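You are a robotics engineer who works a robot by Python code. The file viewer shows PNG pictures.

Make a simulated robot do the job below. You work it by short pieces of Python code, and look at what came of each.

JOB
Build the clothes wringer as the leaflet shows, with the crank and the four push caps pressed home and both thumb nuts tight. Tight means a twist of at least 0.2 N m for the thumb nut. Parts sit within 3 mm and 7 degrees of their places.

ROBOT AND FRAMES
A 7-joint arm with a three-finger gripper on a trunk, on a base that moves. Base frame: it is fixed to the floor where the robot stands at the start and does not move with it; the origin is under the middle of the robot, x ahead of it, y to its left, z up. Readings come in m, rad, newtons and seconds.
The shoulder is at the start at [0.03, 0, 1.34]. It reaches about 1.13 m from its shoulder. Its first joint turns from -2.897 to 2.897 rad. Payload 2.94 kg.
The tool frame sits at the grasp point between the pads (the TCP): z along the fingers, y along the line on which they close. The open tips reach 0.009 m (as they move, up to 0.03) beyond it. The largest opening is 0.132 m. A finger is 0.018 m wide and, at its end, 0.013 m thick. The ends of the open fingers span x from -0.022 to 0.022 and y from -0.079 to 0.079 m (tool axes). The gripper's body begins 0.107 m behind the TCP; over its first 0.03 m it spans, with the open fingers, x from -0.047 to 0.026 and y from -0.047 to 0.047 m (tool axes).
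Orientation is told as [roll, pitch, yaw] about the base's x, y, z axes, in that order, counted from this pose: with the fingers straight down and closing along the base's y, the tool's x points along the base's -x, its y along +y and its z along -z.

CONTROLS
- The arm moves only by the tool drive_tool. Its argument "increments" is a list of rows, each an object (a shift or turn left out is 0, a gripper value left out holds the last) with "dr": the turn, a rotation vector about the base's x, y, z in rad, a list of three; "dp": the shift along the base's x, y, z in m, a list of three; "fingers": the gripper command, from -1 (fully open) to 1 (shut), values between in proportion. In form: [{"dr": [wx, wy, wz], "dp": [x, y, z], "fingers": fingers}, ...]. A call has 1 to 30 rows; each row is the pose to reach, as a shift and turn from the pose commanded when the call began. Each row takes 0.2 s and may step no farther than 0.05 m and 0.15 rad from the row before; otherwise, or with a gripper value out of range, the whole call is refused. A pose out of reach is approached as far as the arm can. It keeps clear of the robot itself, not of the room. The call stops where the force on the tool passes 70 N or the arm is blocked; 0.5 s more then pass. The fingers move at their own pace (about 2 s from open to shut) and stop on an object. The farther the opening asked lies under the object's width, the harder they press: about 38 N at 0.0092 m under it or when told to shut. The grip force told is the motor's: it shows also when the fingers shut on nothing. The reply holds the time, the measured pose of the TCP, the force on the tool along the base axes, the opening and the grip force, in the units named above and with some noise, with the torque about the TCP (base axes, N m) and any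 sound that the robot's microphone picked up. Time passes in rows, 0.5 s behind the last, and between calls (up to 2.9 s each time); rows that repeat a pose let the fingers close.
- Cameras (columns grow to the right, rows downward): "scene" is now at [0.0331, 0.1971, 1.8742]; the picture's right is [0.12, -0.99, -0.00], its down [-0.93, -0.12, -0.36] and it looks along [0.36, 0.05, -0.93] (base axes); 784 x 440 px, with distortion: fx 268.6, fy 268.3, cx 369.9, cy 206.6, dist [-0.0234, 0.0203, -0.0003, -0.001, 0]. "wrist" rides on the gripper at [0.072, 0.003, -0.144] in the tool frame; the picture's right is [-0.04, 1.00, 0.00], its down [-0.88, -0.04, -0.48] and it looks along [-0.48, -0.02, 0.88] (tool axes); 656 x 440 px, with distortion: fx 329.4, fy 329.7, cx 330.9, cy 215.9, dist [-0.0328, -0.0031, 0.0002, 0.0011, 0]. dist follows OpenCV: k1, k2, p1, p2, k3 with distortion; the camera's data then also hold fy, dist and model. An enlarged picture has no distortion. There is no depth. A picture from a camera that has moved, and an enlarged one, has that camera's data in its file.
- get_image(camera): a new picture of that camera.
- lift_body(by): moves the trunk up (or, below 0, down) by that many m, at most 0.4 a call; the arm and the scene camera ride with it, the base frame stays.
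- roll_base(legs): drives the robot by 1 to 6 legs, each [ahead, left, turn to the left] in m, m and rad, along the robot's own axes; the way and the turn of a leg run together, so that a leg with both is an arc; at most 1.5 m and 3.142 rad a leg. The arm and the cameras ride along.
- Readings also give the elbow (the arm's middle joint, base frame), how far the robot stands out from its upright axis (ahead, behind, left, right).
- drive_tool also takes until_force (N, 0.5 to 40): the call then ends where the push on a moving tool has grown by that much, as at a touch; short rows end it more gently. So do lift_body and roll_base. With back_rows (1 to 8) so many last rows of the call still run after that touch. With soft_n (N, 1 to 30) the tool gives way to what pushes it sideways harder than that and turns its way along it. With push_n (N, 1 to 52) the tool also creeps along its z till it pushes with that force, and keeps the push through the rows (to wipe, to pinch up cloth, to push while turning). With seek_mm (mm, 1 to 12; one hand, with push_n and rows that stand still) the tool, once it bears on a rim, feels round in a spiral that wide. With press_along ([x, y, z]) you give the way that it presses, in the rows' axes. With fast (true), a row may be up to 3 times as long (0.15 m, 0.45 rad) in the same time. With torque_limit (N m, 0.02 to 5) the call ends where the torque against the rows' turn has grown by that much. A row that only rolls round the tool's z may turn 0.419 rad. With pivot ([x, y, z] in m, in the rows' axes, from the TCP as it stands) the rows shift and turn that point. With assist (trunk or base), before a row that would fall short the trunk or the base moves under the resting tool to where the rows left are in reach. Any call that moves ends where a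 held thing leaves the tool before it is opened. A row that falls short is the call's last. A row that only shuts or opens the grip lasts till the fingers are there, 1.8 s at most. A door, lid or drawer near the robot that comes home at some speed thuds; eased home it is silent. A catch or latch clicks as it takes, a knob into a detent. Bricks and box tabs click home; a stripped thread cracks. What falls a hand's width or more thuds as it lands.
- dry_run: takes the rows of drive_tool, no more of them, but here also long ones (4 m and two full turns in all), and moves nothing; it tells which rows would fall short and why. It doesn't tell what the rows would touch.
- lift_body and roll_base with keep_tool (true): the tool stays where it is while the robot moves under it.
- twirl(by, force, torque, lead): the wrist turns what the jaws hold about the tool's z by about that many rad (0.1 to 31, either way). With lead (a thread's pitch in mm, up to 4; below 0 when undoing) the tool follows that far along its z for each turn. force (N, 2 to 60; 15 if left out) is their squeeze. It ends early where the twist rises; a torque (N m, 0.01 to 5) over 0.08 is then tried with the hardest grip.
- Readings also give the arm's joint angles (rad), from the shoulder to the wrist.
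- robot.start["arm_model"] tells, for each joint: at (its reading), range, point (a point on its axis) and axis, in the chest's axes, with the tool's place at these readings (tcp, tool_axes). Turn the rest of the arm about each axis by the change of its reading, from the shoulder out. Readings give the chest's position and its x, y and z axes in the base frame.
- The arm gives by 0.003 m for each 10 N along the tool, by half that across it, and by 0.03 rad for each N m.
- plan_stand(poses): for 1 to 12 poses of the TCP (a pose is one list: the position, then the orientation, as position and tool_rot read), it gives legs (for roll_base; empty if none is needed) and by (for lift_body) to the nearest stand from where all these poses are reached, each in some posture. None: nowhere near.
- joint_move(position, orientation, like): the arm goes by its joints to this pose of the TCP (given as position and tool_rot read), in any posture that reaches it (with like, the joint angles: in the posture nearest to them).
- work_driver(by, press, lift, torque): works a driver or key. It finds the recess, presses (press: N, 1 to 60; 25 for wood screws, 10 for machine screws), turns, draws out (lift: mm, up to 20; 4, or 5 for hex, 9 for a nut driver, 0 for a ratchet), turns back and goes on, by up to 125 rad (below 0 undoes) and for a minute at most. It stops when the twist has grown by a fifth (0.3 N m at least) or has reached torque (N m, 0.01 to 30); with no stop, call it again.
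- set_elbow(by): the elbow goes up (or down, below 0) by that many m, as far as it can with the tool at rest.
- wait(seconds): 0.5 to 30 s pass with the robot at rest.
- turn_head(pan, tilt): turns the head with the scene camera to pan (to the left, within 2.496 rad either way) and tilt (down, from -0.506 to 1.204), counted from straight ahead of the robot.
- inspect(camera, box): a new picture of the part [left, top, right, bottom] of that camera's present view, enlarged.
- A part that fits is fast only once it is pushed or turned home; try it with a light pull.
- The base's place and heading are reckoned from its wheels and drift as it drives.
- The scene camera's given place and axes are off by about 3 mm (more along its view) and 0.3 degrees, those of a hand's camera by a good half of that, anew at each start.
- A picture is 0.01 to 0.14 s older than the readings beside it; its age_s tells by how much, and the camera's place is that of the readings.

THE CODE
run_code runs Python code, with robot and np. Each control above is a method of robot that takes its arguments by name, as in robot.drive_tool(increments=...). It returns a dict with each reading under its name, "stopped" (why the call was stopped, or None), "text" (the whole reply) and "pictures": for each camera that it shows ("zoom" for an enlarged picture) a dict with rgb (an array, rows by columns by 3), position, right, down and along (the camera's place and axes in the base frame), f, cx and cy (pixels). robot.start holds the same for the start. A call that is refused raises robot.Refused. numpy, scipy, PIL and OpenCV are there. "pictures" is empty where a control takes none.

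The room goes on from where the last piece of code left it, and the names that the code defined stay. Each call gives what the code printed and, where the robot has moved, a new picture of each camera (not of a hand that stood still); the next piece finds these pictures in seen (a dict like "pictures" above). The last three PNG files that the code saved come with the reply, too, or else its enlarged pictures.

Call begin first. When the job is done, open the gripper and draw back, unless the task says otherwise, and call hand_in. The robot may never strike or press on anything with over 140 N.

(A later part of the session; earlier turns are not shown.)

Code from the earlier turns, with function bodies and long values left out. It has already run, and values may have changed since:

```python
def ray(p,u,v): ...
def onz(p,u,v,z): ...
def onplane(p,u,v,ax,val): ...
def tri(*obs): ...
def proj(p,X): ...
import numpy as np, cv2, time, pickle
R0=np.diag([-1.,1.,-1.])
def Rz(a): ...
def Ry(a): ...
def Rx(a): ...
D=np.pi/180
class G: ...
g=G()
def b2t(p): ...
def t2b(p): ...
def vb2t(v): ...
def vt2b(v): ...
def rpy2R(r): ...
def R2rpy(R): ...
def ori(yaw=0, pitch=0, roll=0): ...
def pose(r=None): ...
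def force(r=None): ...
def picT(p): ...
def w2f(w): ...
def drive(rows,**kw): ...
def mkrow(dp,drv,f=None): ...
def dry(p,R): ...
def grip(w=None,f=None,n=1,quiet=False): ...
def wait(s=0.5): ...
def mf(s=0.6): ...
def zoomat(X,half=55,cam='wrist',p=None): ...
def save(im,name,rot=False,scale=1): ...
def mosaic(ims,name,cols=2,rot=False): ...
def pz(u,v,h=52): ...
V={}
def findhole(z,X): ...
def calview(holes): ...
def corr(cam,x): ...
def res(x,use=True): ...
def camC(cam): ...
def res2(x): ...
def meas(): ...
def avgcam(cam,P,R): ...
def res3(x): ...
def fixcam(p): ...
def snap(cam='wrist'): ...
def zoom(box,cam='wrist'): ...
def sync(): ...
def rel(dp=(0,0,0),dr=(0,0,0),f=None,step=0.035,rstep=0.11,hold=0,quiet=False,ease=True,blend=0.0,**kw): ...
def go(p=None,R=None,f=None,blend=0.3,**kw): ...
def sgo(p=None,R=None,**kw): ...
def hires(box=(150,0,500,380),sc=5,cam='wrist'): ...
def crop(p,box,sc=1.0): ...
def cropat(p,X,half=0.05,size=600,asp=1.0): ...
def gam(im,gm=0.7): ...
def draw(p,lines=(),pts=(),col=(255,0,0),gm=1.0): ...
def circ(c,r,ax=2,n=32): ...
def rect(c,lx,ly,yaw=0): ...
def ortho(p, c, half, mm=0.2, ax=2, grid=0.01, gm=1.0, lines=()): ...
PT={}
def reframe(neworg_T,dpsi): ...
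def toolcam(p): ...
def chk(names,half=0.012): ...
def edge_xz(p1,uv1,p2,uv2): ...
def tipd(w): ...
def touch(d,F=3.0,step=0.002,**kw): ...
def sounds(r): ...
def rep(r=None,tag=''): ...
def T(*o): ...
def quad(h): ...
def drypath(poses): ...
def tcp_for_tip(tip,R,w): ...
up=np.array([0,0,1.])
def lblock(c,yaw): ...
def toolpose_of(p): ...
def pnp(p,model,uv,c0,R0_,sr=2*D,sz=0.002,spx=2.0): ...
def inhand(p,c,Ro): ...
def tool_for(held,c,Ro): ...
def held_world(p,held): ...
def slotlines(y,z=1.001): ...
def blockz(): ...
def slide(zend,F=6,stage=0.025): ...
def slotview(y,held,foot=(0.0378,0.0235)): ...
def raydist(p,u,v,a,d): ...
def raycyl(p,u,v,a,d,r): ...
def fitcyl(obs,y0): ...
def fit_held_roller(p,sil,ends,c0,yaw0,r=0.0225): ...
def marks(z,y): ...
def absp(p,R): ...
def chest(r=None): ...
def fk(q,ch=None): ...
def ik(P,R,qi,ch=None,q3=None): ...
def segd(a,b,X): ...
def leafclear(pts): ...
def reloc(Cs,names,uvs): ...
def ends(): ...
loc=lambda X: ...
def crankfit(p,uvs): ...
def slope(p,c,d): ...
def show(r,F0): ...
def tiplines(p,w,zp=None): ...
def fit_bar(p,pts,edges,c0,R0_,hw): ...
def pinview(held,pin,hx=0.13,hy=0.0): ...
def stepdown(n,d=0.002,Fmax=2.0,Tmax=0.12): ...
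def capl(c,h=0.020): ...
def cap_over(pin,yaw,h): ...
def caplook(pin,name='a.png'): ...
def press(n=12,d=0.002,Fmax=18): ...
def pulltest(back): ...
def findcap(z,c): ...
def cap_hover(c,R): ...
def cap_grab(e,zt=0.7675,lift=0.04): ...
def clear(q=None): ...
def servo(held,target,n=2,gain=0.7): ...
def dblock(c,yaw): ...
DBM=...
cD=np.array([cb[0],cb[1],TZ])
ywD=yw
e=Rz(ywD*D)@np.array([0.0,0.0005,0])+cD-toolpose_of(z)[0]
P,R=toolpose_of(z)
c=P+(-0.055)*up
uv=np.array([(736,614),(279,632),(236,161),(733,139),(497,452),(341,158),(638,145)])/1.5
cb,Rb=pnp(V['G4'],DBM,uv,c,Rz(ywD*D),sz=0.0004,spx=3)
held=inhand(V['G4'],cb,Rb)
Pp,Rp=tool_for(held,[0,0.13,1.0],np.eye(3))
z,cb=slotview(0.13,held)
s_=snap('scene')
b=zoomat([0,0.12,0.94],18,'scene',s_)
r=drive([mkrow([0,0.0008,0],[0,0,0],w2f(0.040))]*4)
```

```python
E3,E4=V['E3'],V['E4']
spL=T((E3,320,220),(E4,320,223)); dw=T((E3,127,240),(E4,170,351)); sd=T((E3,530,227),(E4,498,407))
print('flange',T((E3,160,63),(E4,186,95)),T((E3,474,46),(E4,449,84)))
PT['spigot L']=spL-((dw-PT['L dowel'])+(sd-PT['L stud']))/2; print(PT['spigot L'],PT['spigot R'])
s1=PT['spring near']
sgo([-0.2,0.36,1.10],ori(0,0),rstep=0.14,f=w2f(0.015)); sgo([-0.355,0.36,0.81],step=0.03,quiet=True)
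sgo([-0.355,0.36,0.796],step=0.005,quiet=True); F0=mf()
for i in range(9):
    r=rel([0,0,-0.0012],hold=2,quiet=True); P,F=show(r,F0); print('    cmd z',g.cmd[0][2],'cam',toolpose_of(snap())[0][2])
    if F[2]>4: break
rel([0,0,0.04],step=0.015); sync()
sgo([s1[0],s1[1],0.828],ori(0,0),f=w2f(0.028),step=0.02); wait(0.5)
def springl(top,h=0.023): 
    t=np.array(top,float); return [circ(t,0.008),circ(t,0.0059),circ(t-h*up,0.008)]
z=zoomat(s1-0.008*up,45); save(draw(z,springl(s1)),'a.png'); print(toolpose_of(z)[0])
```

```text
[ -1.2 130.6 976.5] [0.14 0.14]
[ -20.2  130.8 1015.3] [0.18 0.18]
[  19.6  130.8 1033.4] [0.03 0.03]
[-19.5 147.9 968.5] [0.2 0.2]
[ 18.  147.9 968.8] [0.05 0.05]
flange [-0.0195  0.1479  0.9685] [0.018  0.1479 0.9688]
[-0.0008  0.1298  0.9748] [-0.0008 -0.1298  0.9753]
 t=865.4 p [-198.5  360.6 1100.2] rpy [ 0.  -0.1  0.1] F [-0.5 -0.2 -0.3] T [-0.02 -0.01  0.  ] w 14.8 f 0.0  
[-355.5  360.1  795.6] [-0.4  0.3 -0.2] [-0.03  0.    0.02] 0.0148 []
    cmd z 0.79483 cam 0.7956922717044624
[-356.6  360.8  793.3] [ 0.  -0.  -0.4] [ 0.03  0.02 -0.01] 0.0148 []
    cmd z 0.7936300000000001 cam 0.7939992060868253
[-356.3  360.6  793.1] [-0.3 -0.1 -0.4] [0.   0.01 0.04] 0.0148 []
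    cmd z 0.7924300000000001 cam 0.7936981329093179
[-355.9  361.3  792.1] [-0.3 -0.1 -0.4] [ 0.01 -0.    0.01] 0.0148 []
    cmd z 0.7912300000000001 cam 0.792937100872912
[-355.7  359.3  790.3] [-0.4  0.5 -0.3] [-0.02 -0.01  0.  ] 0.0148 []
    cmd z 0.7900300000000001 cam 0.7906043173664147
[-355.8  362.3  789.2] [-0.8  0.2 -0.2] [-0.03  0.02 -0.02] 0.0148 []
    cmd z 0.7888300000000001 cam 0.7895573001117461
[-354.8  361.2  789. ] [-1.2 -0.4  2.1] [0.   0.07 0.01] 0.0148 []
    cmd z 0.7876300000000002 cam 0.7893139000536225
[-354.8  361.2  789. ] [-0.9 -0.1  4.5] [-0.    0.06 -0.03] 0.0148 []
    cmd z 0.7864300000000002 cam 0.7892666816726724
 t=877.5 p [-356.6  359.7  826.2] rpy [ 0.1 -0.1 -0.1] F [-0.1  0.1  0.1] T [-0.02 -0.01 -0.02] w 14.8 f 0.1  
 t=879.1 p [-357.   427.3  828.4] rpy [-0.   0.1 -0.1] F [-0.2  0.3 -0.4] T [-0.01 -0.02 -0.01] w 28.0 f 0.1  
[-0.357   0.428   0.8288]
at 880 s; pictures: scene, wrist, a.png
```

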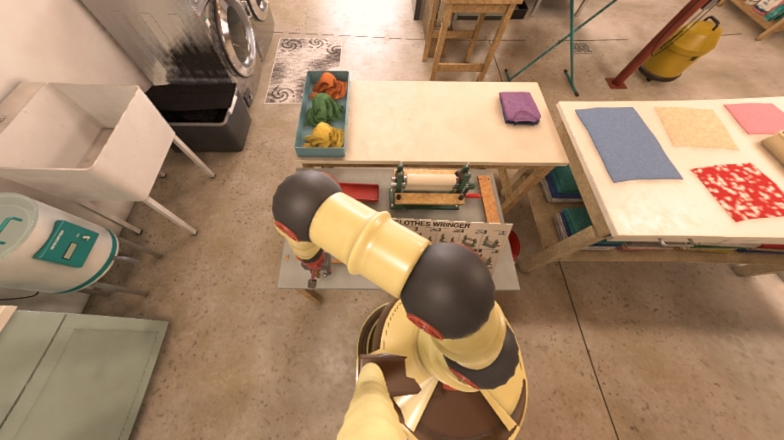

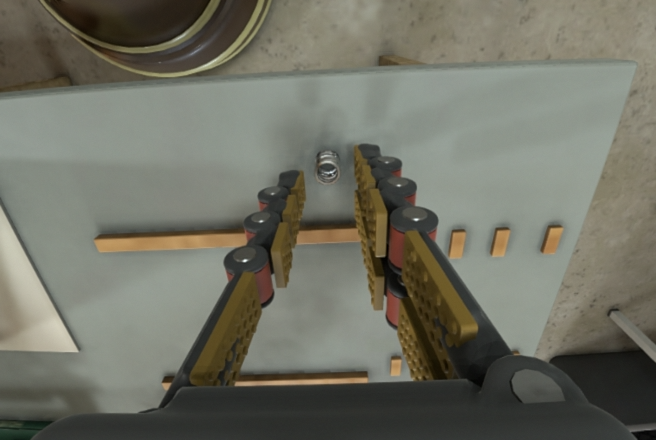

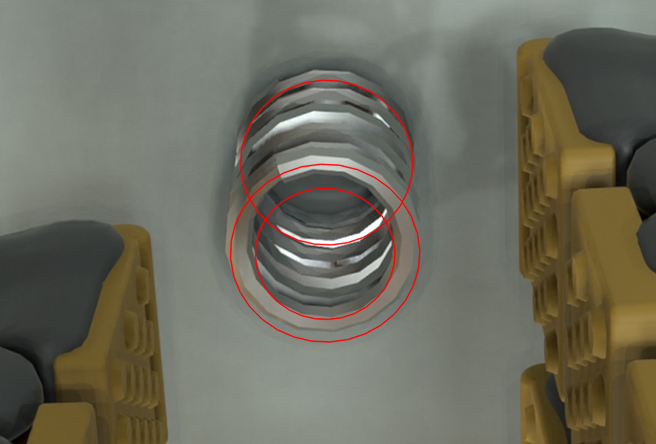

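```python
rel([0.0006,-0.0011,-0.012],step=0.004,quiet=True)
r=go([g.cmd[0][0],g.cmd[0][1],0.8043],step=0.003,ease=False,until_force=3,blend=0); assert not r['stopped']
grip(0.009,n=2); print(toolpose_of(snap())[0])
sgo(g.cmd[0]+0.04*up,step=0.012); wait(0.5)
P,_=pose(); z=zoomat(P-0.028*up,45); P,R=toolpose_of(z); V['G5']=z
save(draw(z,springl(P+R@[0,0.0008,0.0213])),'a.png',scale=1.5)
```

```text
t=882.3 p [-351.6  426.9  804.1] rpy [-0.   0.1 -0.1] F [-0.2 -0.5  0.3] T [-0.01 -0.01 -0.03] w 28.0 f 0.0  
 t=883.7 p [-353.6  425.9  803.3] rpy [-0.1  0.2 -0.1] F [ 0.1  0.6 -0.4] T [-0.01  0.01  0.03] w 16.3 f 22.6  mean force: [0.01, -0.13, 0.06]
[-0.354   0.4262  0.8039]
 t=885.3 p [-354.7  428.   844.2] rpy [-0.1  0.1 -0.1] F [-0.3 -0.7  0.1] T [-0.02 -0.05 -0.02] w 16.3 f 22.9
at 886 s; pictures: scene, wrist, a.png
```

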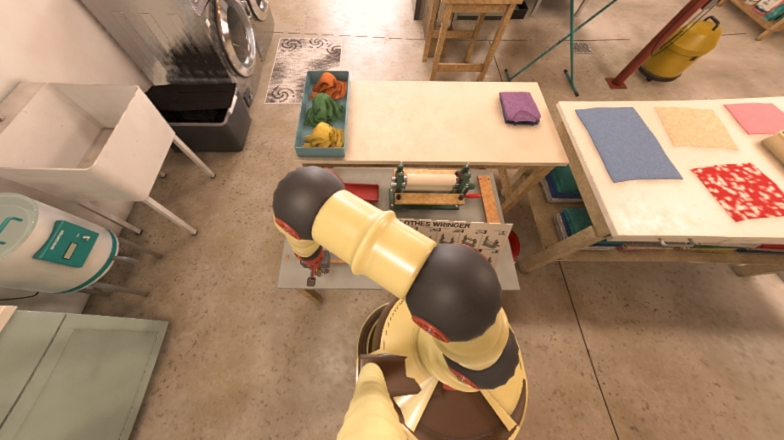

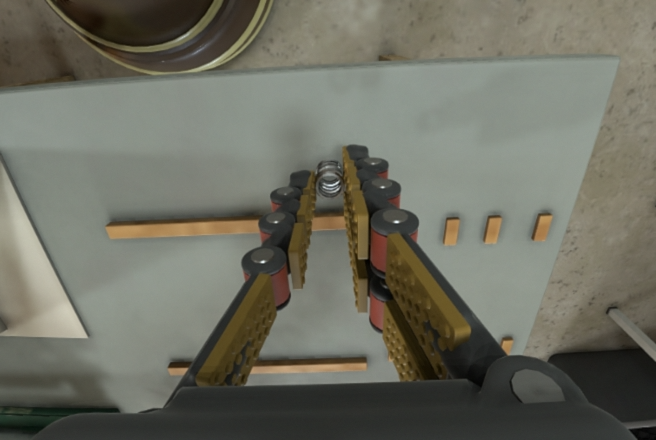

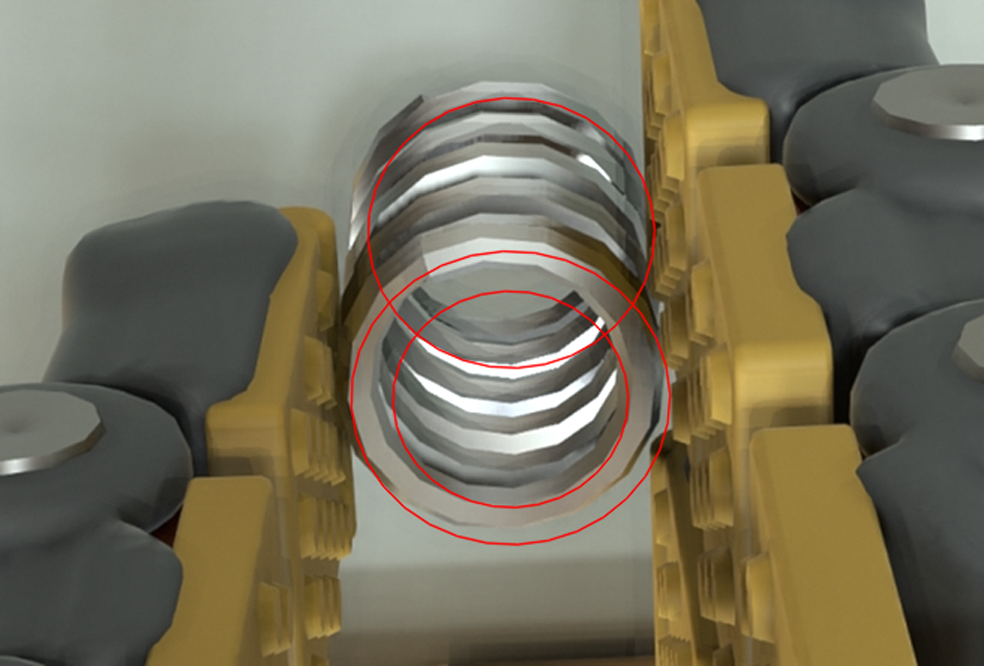

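```python
sgo([-0.355,0.427,1.12],ori(0,0),quiet=True)
Rl=ori(0,0,-18)
held=(np.array([0.0010,0.0003,0.044]),R0.copy())
tb=np.array([-0.0008,0.1298,1.045])
sgo([-0.2,0.30,1.13],ori(0,0,-9),quiet=True)
sgo(tb-Rl@held[0],Rl)
print(clear())
z=zoomat([0,0.13,1.02],90); V['H1']=z
cb,Rb=held_world(z,held); print(cb)
def sprl(cb,Rb,h=0.023):
    a=np.linspace(0,2*np.pi,33); o=[]
    for r,hh in [(0.008,0),(0.008,h),(0.0059,h)]:
        o.append(cb+(np.stack([r*np.cos(a),r*np.sin(a),hh+0*a],1))@Rb.T)
    return o
save(draw(draw(z,slotlines(0.13)+[circ(PT['spigot L'],0.0048)],gm=0.7),sprl(cb,Rb),col=(0,0,255)),'a.png',scale=1.5)
```

```text
t=892.9 p [   0.4  142.5 1087.7] rpy [-18.2  -0.1   0.1] F [0.  0.2 0.1] T [-0.06  0.02  0.  ] w 16.3 f 23.0  
[np.float64(0.338), np.float64(0.258)]
[-0.0007  0.1289  1.0452]
at 893 s; pictures: scene, wrist, a.png
```

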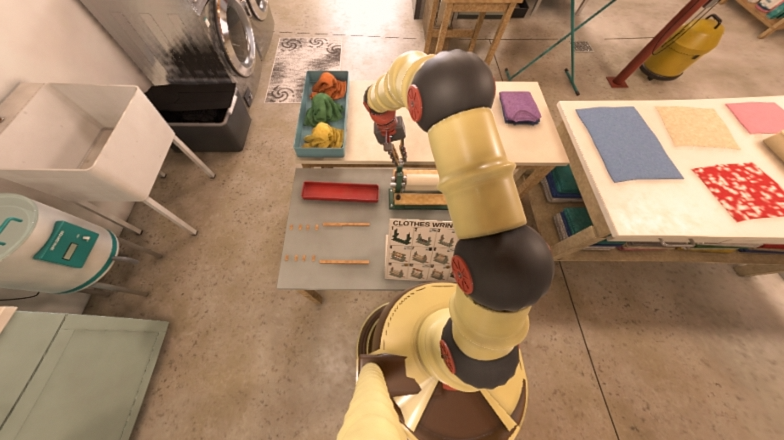

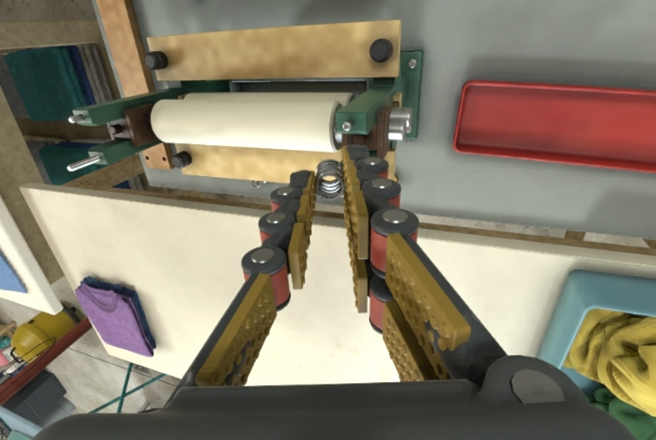

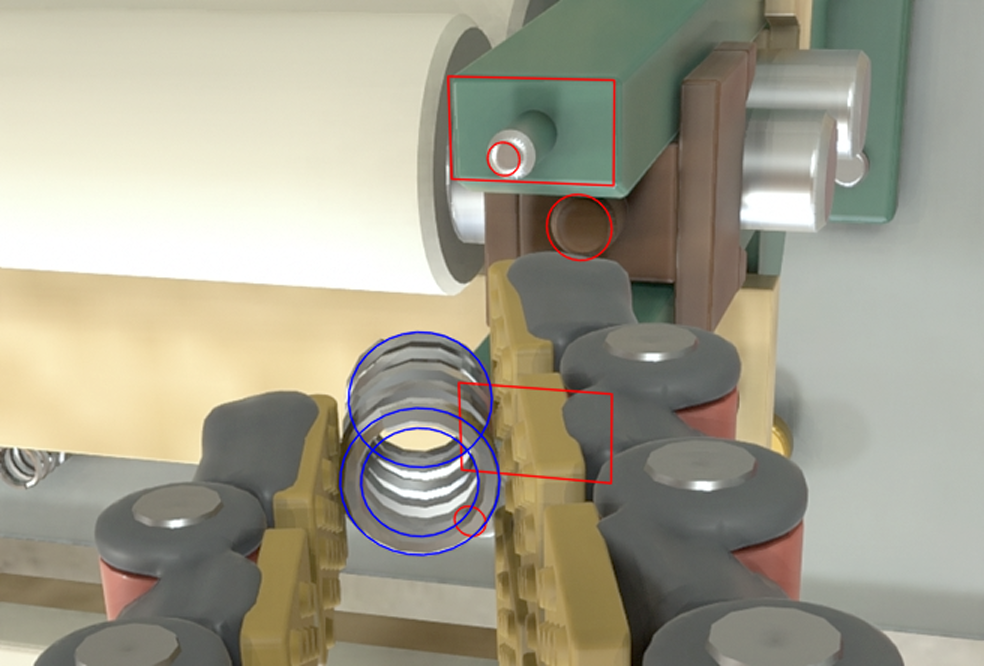

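```python
F0=mf()
rel([0,0.003,-0.025],hold=1,quiet=True)
cb,_=held_world(snap(),held); print(cb)
r=rel([0,0,0.982-cb[2]],step=0.004,ease=False,until_force=2.5)
z=zoomat([0,0.135,0.99],60); V['H2']=z
cb,Rb=held_world(z,held); print(cb)
save(draw(draw(z,slotlines(0.13)+[circ(PT['spigot L'],0.0048)],gm=0.7),sprl(cb,Rb),col=(0,0,255)),'a.png',scale=1.5)
```

```text
[-0.0003  0.1324  1.0208]
 t=896.8 p [   0.9  146.5 1024.1] rpy [-18.3  -0.1   0.1] F [-0.3 -0.8  0. ] T [-0.01 -0.01 -0.02] w 16.3 f 22.4  
[-0.0001  0.1318  0.9819]
at 897 s; pictures: scene, wrist, a.png
```

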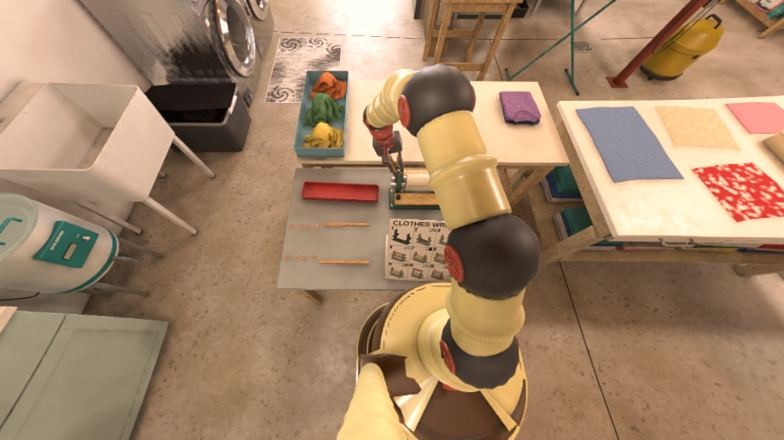

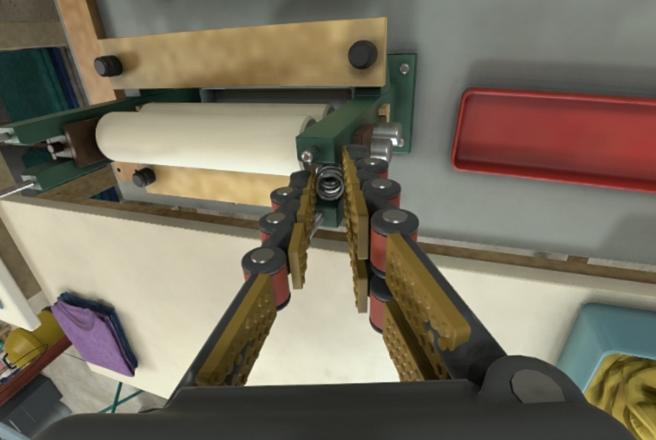

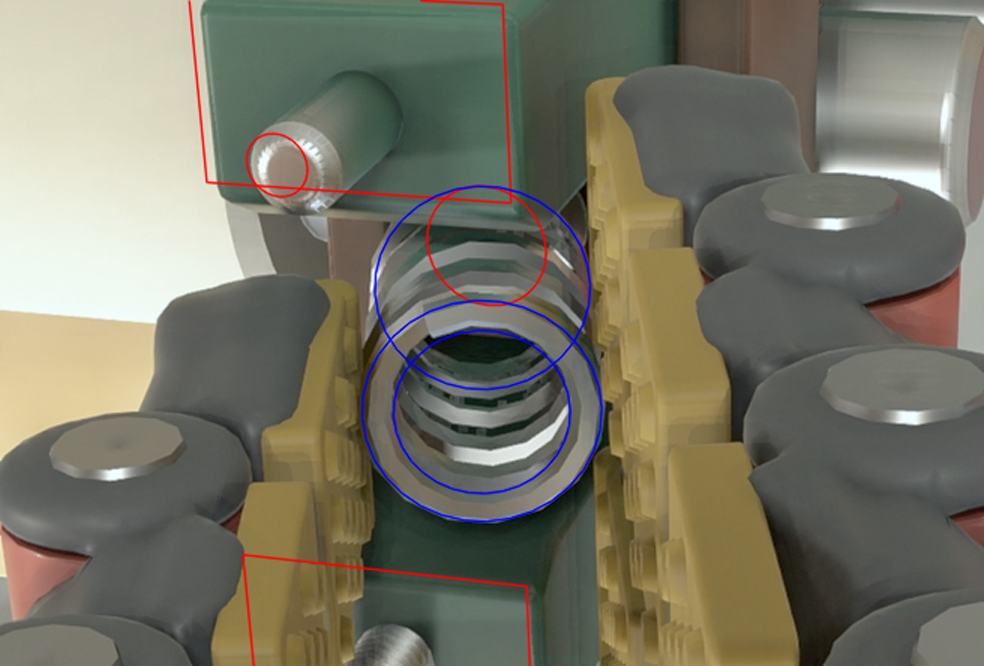

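```python
F0=mf()
r=rel([-0.0004,-0.0014,-0.004],hold=2,quiet=True); show(r,F0)
cb,_=held_world(snap(),held); print(cb)
for i in range(4):
    r=rel([0,-0.0002,-0.002],hold=2,quiet=True); P,F=show(r,F0)
    if F[2]>1.5: break
z=zoomat([0,0.135,0.99],60); V['H3']=z
cb,Rb=held_world(z,held); print(cb)
save(draw(draw(z,slotlines(0.13)+[circ(PT['spigot L'],0.0048)],gm=0.7),sprl(cb,Rb),col=(0,0,255)),'a.png',scale=1.5)
```

```text
[  -0.1  143.5 1021.2] [-0.1 -0.5  0.6] [ 0.01 -0.   -0.02] 0.0163 []
[-0.0014  0.1303  0.9791]
[  -0.7  144.2 1018.2] [-0.2 -0.1  0.3] [-0.01 -0.01  0.01] 0.0163 []
[   0.4  143.8 1016.3] [-0.2 -0.7  0.7] [-0.01 -0.02 -0.01] 0.0163 []
[  -0.8  143.1 1013.8] [ 0.4 -0.3  0.5] [ 0.02  0.01 -0.03] 0.0163 []
[   0.8  142.  1012.1] [ 0.3 -0.2 -0. ] [-0.   -0.02 -0.02] 0.0163 []
[-0.0003  0.1289  0.9703]
at 901 s; pictures: scene, wrist, a.png
```

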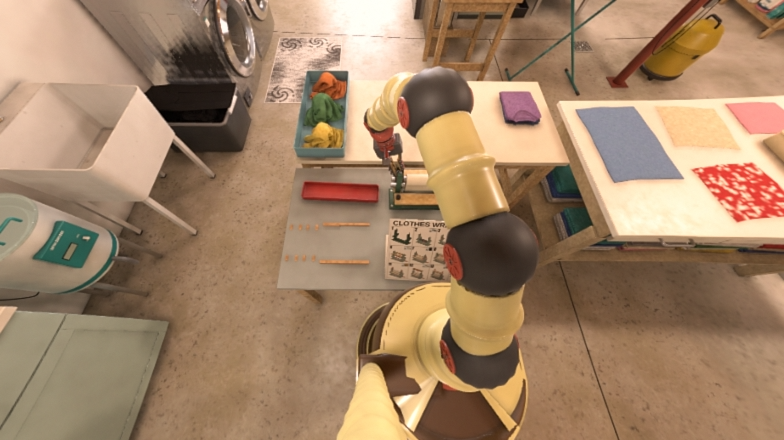

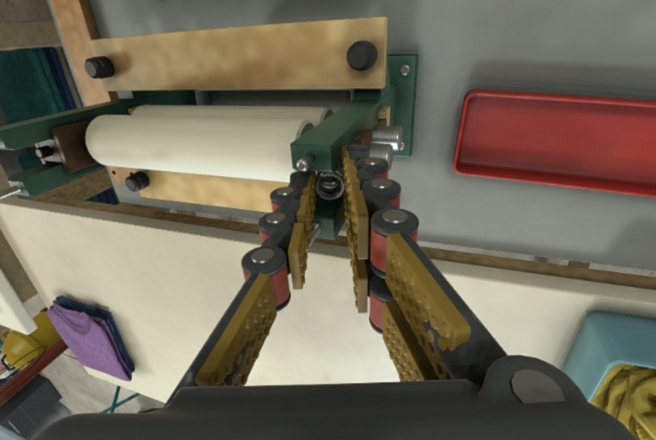

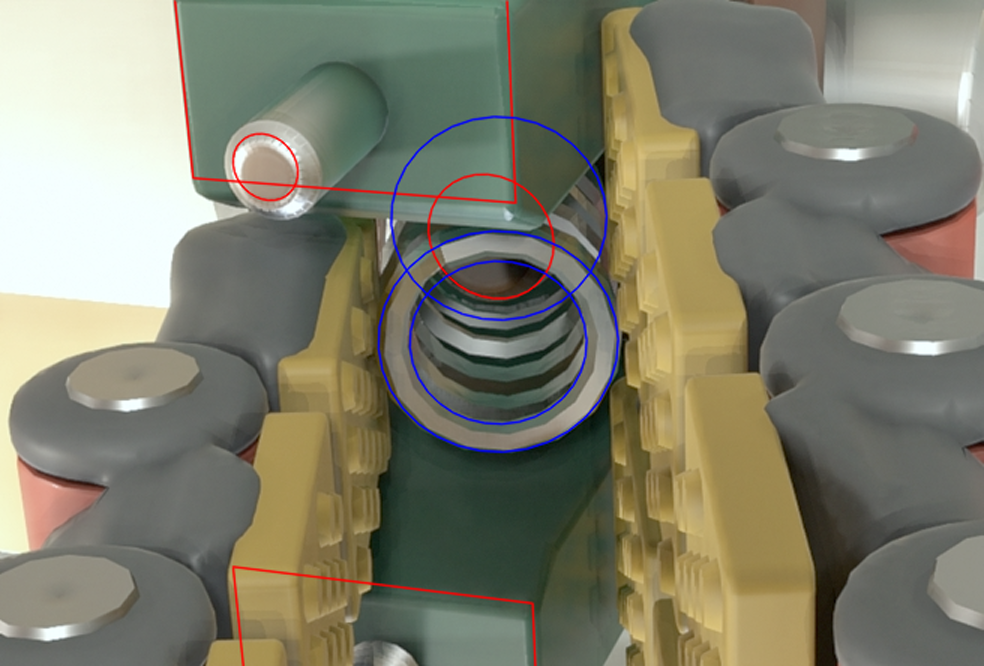

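```python
r=rel([0,0,-0.001],hold=1,quiet=True); show(r,F0)
grip(0.030,n=2)
z1=zoomat([0,0.135,0.99],60)
r=rel([0,0.002,0.03],step=0.006,ease=False,until_force=4)
r=rel([0,0.0,0.05],quiet=True)
sgo([0.045,0.13,1.10],ori(0,0,0))
z=zoomat([0,0.13,0.98],45); V['H4']=z
seatL=np.array([-0.0006,0.130,0.966])
mosaic([z1['rgb'],draw(draw(z,slotlines(0.13),gm=0.7),sprl(seatL,np.eye(3)),col=(0,0,255))],'a.png',cols=2)
```

```text
Traceback (most recent call last):
  File "code123", line 1, in <module>
    r=rel([0,0,-0.001],hold=1,quiet=True); show(r,F0)
                                           ~~~~^^^^^^
  File "code75", line 3, in show
    P,_=pose(); F=vb2t(r['mean force'])-F0
                       ~^^^^^^^^^^^^^^
KeyError: 'mean force'
at 902 s; pictures: scene, wrist
```

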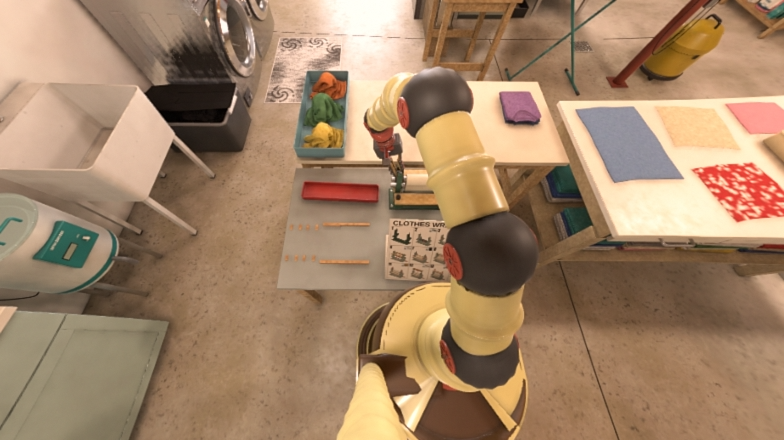

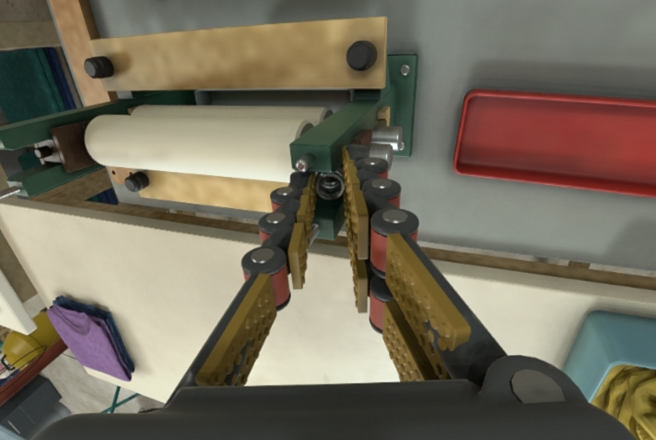

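```python
rep()
grip(0.030,n=2)
z1=zoomat([0,0.135,0.99],60)
r=rel([0,0.002,0.03],step=0.006,ease=False,until_force=4)
r=rel([0,0.0,0.05],quiet=True)
sgo([0.045,0.13,1.10],ori(0,0,0))
z=zoomat([0,0.13,0.98],45); V['H4']=z
seatL=np.array([-0.0006,0.130,0.966])
mosaic([z1['rgb'],draw(draw(z,slotlines(0.13),gm=0.7),sprl(seatL,np.eye(3)),col=(0,0,255))],'a.png',cols=2)
```

```text
t=901.8 p [  -0.4  142.8 1011. ] rpy [-18.3  -0.1   0.1] F [-0.6 -1.  -0.2] T [-0.03  0.03  0.04] w 16.3 f 22.6  
 t=903.0 p [   0.9  143.5 1011.3] rpy [-17.9   0.    0.1] F [-0.1 -0.3  0.4] T [ 0.02 -0.01  0.  ] w 29.5 f 0.1  mean force: [0.06, 0.08, 0.14]
 t=904.7 p [   1.5  145.3 1040.6] rpy [-17.9   0.    0.1] F [-0.2  0.1  0.7] T [0.   0.01 0.  ] w 29.5 f 0.0  
 t=907.0 p [  44.7  129.2 1103.1] rpy [ 0.1 -0.2  0.2] F [-0.7 -0.2  0.2] T [ 0.02  0.01 -0.01] w 29.5 f 0.1
at 907 s; pictures: scene, wrist, a.png
```

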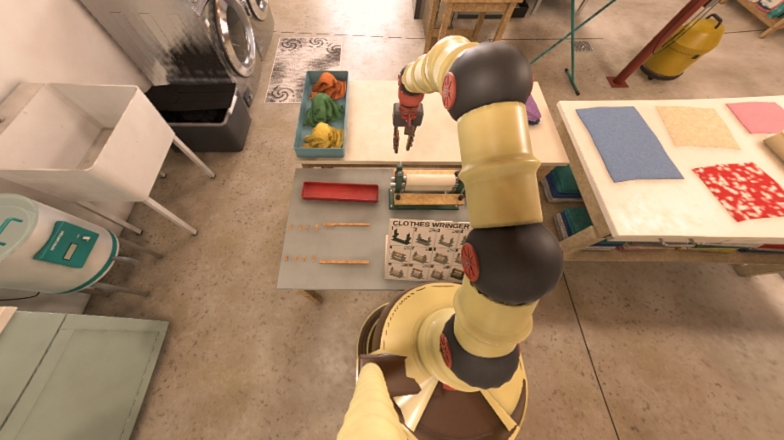

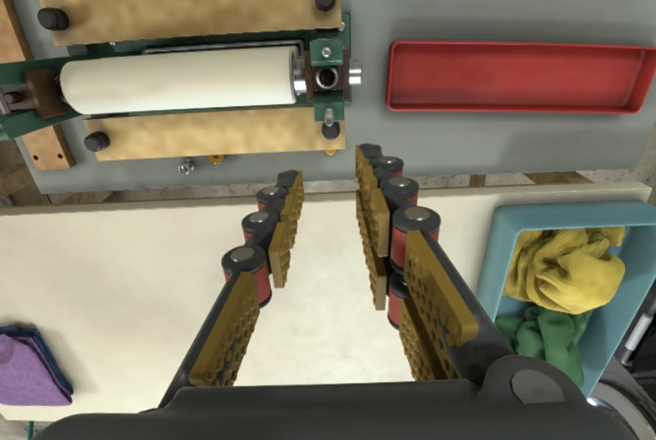

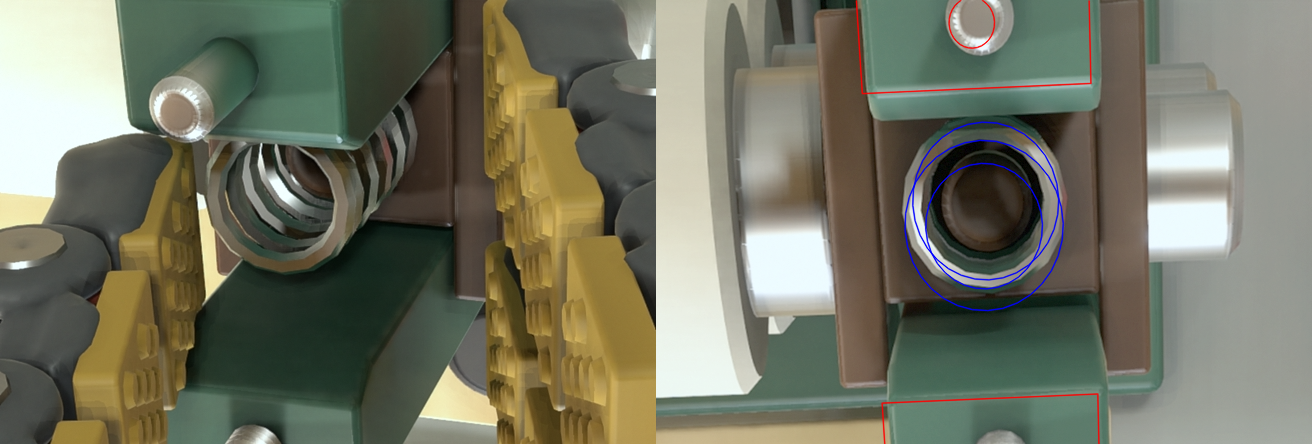

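```python
print({k:np.round(PT[k]*1000,1) for k in ['cap far1','cap far2','brass far','nut far','spring far']})
sgo([0.137,0.0,1.11],ori(-45,0),f=w2f(0.036),quiet=True)
sgo([0.137,-0.093,1.05],ori(-90,0),quiet=True); print(clear())
sgo([0.137,-0.093,0.93],ori(-90,0)); print(clear())
z=zoomat(PT['spring far'],45); V['I1']=z
save(draw(z,springl(PT['spring far']),col=(0,0,255),gm=0.8),'a.png',scale=1.2)
```

```text
{'cap far1': array([ 113.6, -168.4,  776.5]), 'cap far2': array([ 133.7, -231.6,  778.3]), 'brass far': array([117.6, 128.9, 771.8]), 'nut far': array([120. , -43.5, 775.2]), 'spring far': array([136.8, -92.7, 781.8])}
[np.float64(0.431), np.float64(0.25)]
 t=914.3 p [137.4 -92.3 930.2] rpy [ -0.2   0.1 -89.8] F [-0.1 -0.9 -0.3] T [ 0.01 -0.   -0.01] w 35.7 f 0.0  
[np.float64(0.375), np.float64(0.156)]
at 914 s; pictures: scene, wrist, a.png
```

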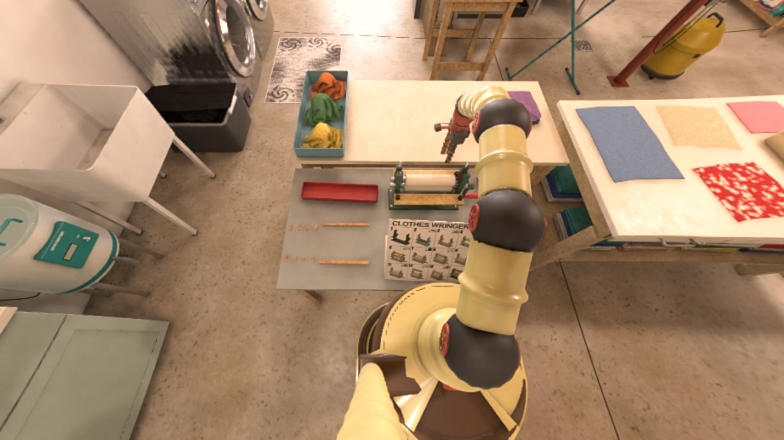

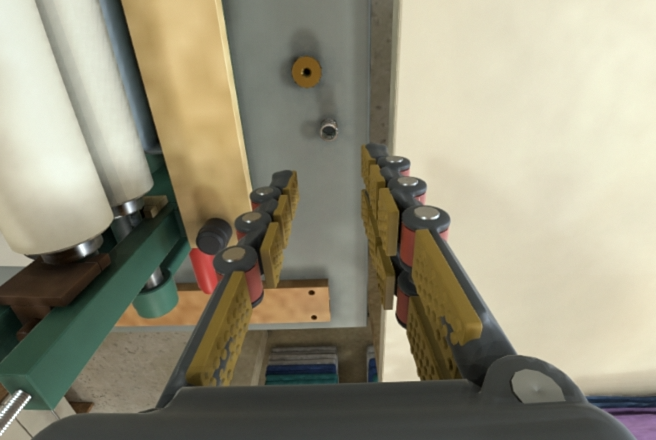

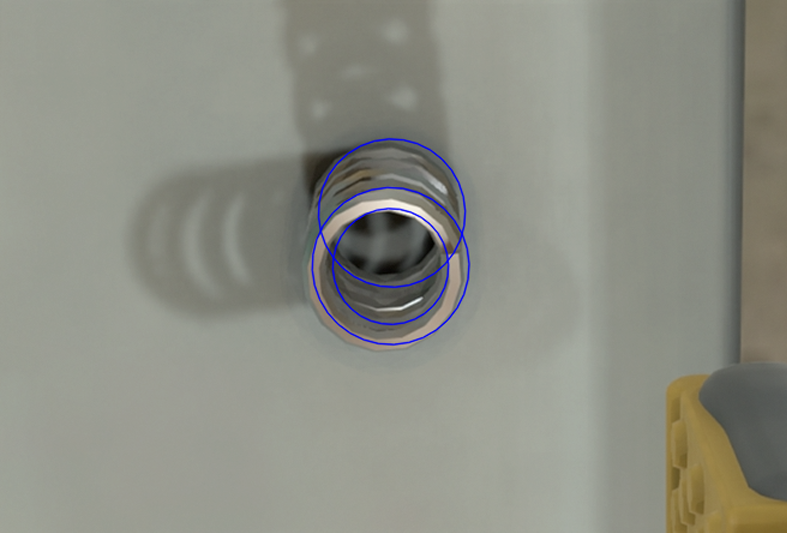

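```python
sp=onz(z,386/1.2,274/1.2,0.783); print(sp)
sgo([sp[0],sp[1],0.87],ori(-90,0),quiet=True); print(clear())
r=go([sp[0],sp[1],0.825],ori(-90,0),step=0.005,ease=False,until_force=4); print(clear())
z=zoomat(sp,55); V['I2']=z
save(draw(draw(z,springl(sp),col=(0,0,255),gm=0.8),tiplines(z,0.036,0.783)),'a.png',scale=1.2)
```

```text
[ 0.1364 -0.0931  0.783 ]
[np.float64(0.338), np.float64(0.125)]
 t=917.4 p [136.2 -92.7 825. ] rpy [  0.3   0.1 -90.3] F [ 0.2  0.3 -0.2] T [0.03 0.03 0.  ] w 35.7 f 0.0  
[np.float64(0.311), np.float64(0.117)]
at 917 s; pictures: scene, wrist, a.png
```

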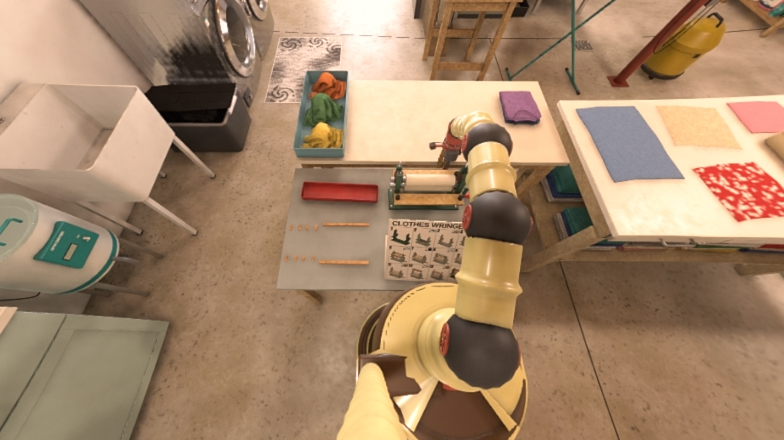

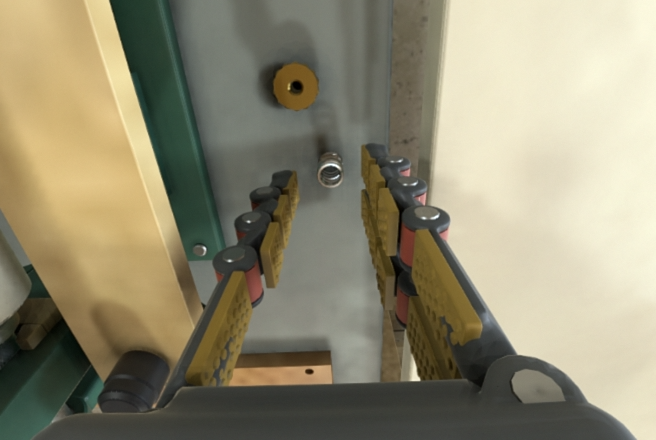

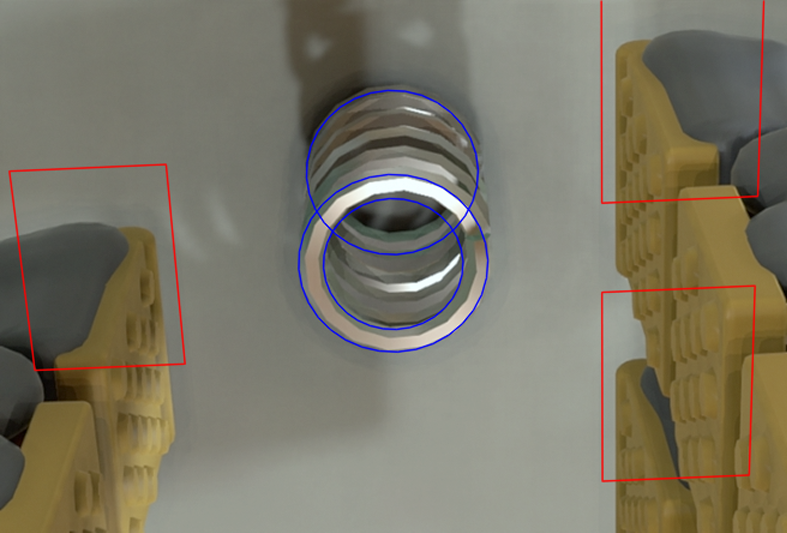

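```python
P,R=toolpose_of(z); print(P)
r=rel([sp[0]-P[0],sp[1]-P[1],0.8043-P[2]],step=0.004,ease=False,until_force=4)
grip(0.009,n=2)
z0=zoomat(sp,55)
P,R=toolpose_of(z0); print(P)
rel([0,0,0.04],step=0.01,hold=2)
z=zoomat(sp+[0,0,0.04],55); V['I3']=z
held=(np.array([0.0,0.0003,0.044]),R0.copy())
cb,Rb=held_world(z,held)
mosaic([draw(z0,springl(sp),col=(0,0,255),gm=0.8),draw(z,sprl(cb,Rb),col=(0,0,255),gm=0.8)],'a.png')
```

```text
[ 0.1359 -0.0924  0.8246]
 t=919.0 p [135.9 -92.8 803.5] rpy [  0.3   0.1 -90.3] F [-0.6 -0.2 -0.1] T [-0.05 -0.   -0.03] w 35.7 f 0.0  
 t=920.6 p [136.6 -93.9 804.2] rpy [  0.1   0.1 -89.8] F [ 0.2 -0.1 -0.3] T [-0.02 -0.04 -0.01] w 16.0 f 22.7  mean force: [-0.08, -0.07, 0.17]
[ 0.1364 -0.0937  0.8038]
 t=922.3 p [137.3 -95.2 843. ] rpy [  0.2   0.1 -89.8] F [-0.3  1.  -0.1] T [0.03 0.04 0.01] w 16.0 f 22.7  mean force: [-0.04, 0.16, -0.11]
at 922 s; pictures: scene, wrist, a.png
```

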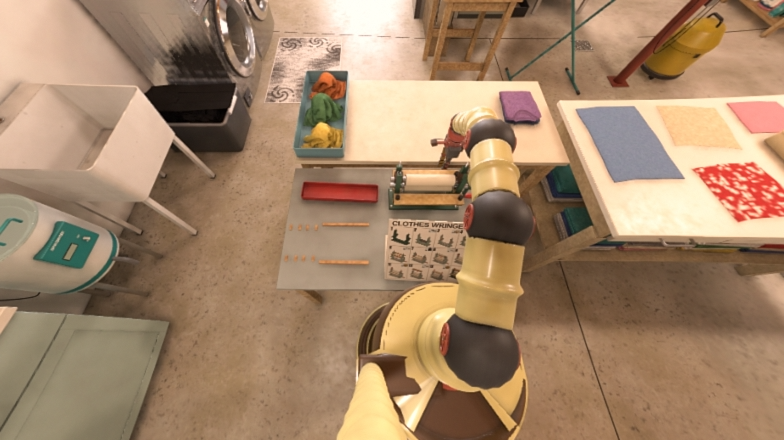

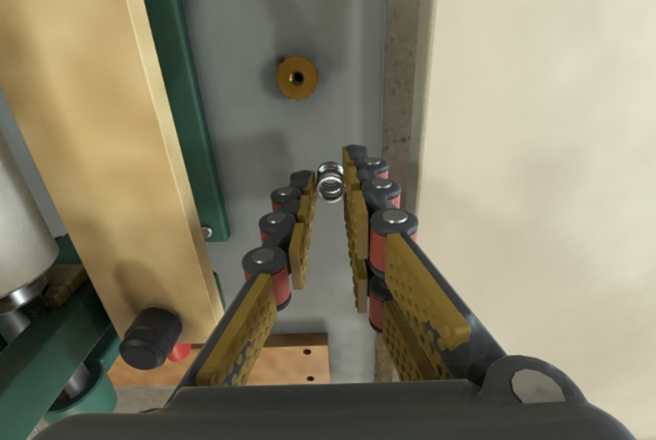

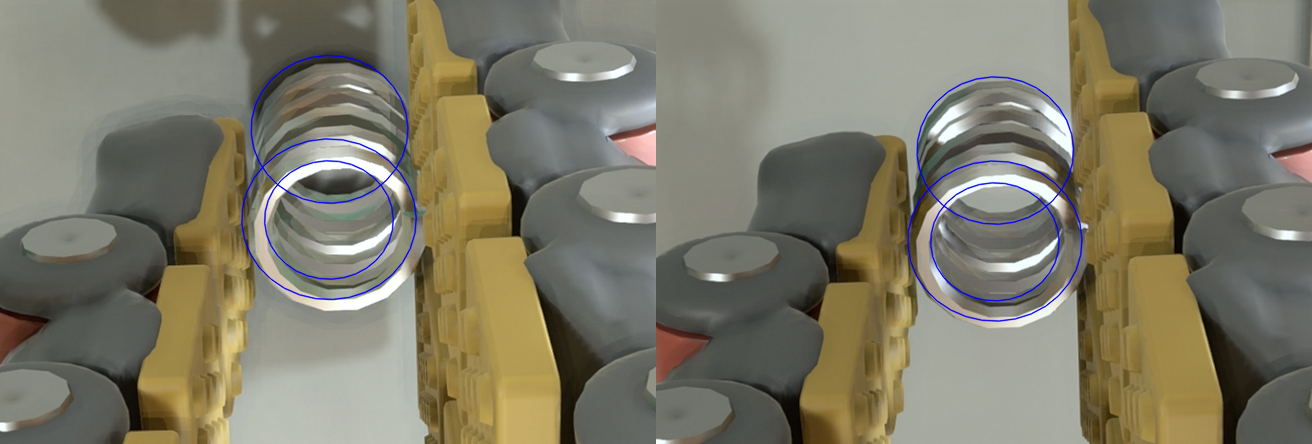

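```python
held=(np.array([-0.0004,0.0005,0.044]),R0.copy())
sgo([0.137,-0.094,1.11],ori(-90,0),quiet=True)
sgo([0.07,-0.11,1.12],ori(-45,0,-9),quiet=True)
tb=np.array([-0.0006,-0.1298+0.0025,1.03])
sgo(tb-Rl@held[0]+[0,0,0.03],Rl,quiet=True)
sgo(tb-Rl@held[0],Rl)
print(clear())
z=zoomat([0,-0.13,1.01],90); V['I4']=z
cb,Rb=held_world(z,held); print(cb)
save(draw(draw(z,slotlines(-0.13)+[circ(PT['spigot R'],0.0048)],gm=0.7),sprl(cb,Rb),col=(0,0,255)),'a.png',scale=1.5)
```

```text
t=931.3 p [  -1.  -116.7 1071.8] rpy [-17.9   0.1   0.3] F [0.6 0.6 0.2] T [ 0.05 -0.03  0.02] w 16.0 f 23.4  
[np.float64(0.326), np.float64(0.246)]
[-0.0005 -0.1296  1.0303]
at 931 s; pictures: scene, wrist, a.png
```

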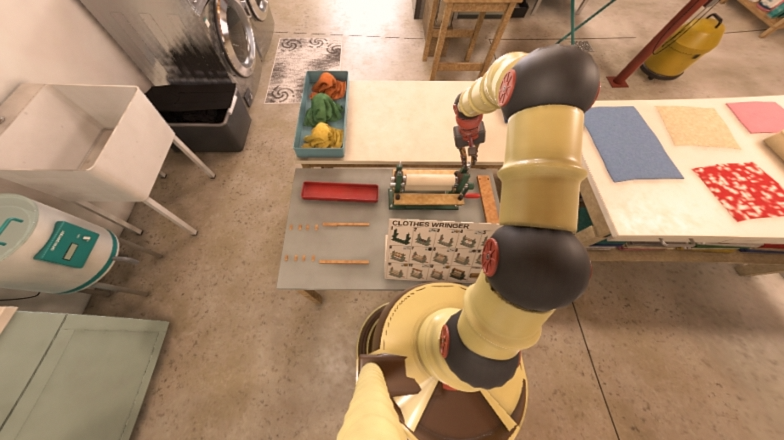

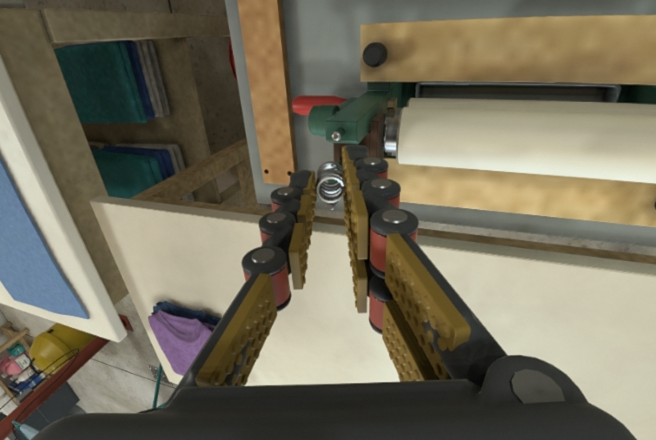

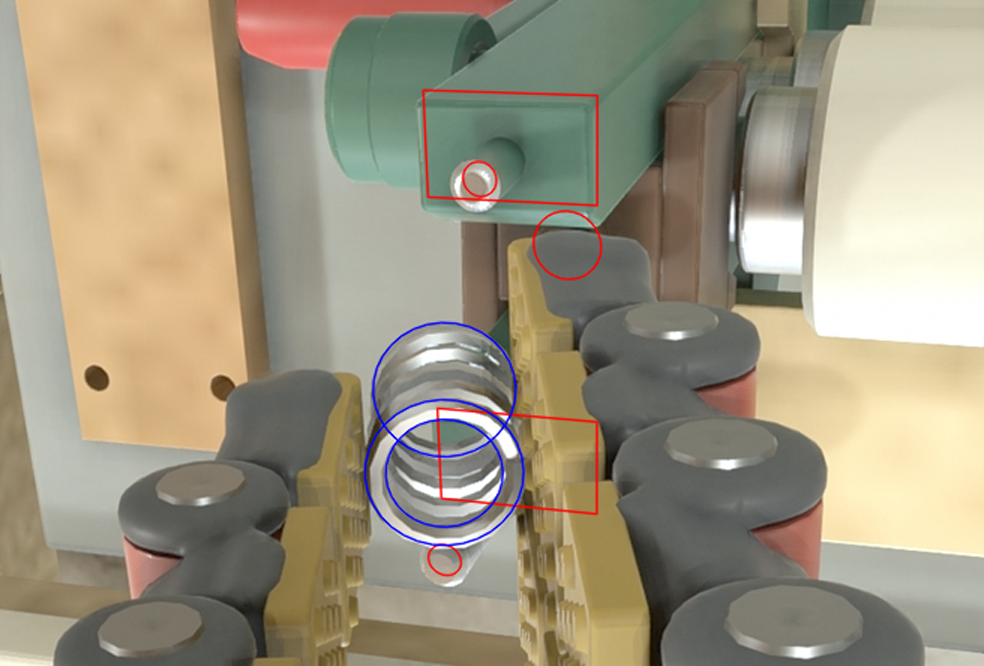

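```python
rel([0.0002,0.0022,-0.010],hold=1,quiet=True)
cb,_=held_world(snap(),held); print(cb)
r=rel([0,0,0.982-cb[2]],step=0.004,ease=False,until_force=2.5)
z=zoomat([0,-0.125,0.99],60); V['I5']=z
cb,Rb=held_world(z,held); print(cb)
save(draw(draw(z,slotlines(-0.13)+[circ(PT['spigot R'],0.0048)],gm=0.7),sprl(cb,Rb),col=(0,0,255)),'a.png',scale=1.5)
```

```text
[-0.0004 -0.1255  1.0204]
 t=934.7 p [  -1.4 -112.  1022.5] rpy [-17.9   0.1   0.3] F [ 0.3 -0.5 -1. ] T [ 0.01 -0.01  0.02] w 16.0 f 22.8  
[-0.001  -0.1256  0.9812]
at 935 s; pictures: scene, wrist, a.png
```

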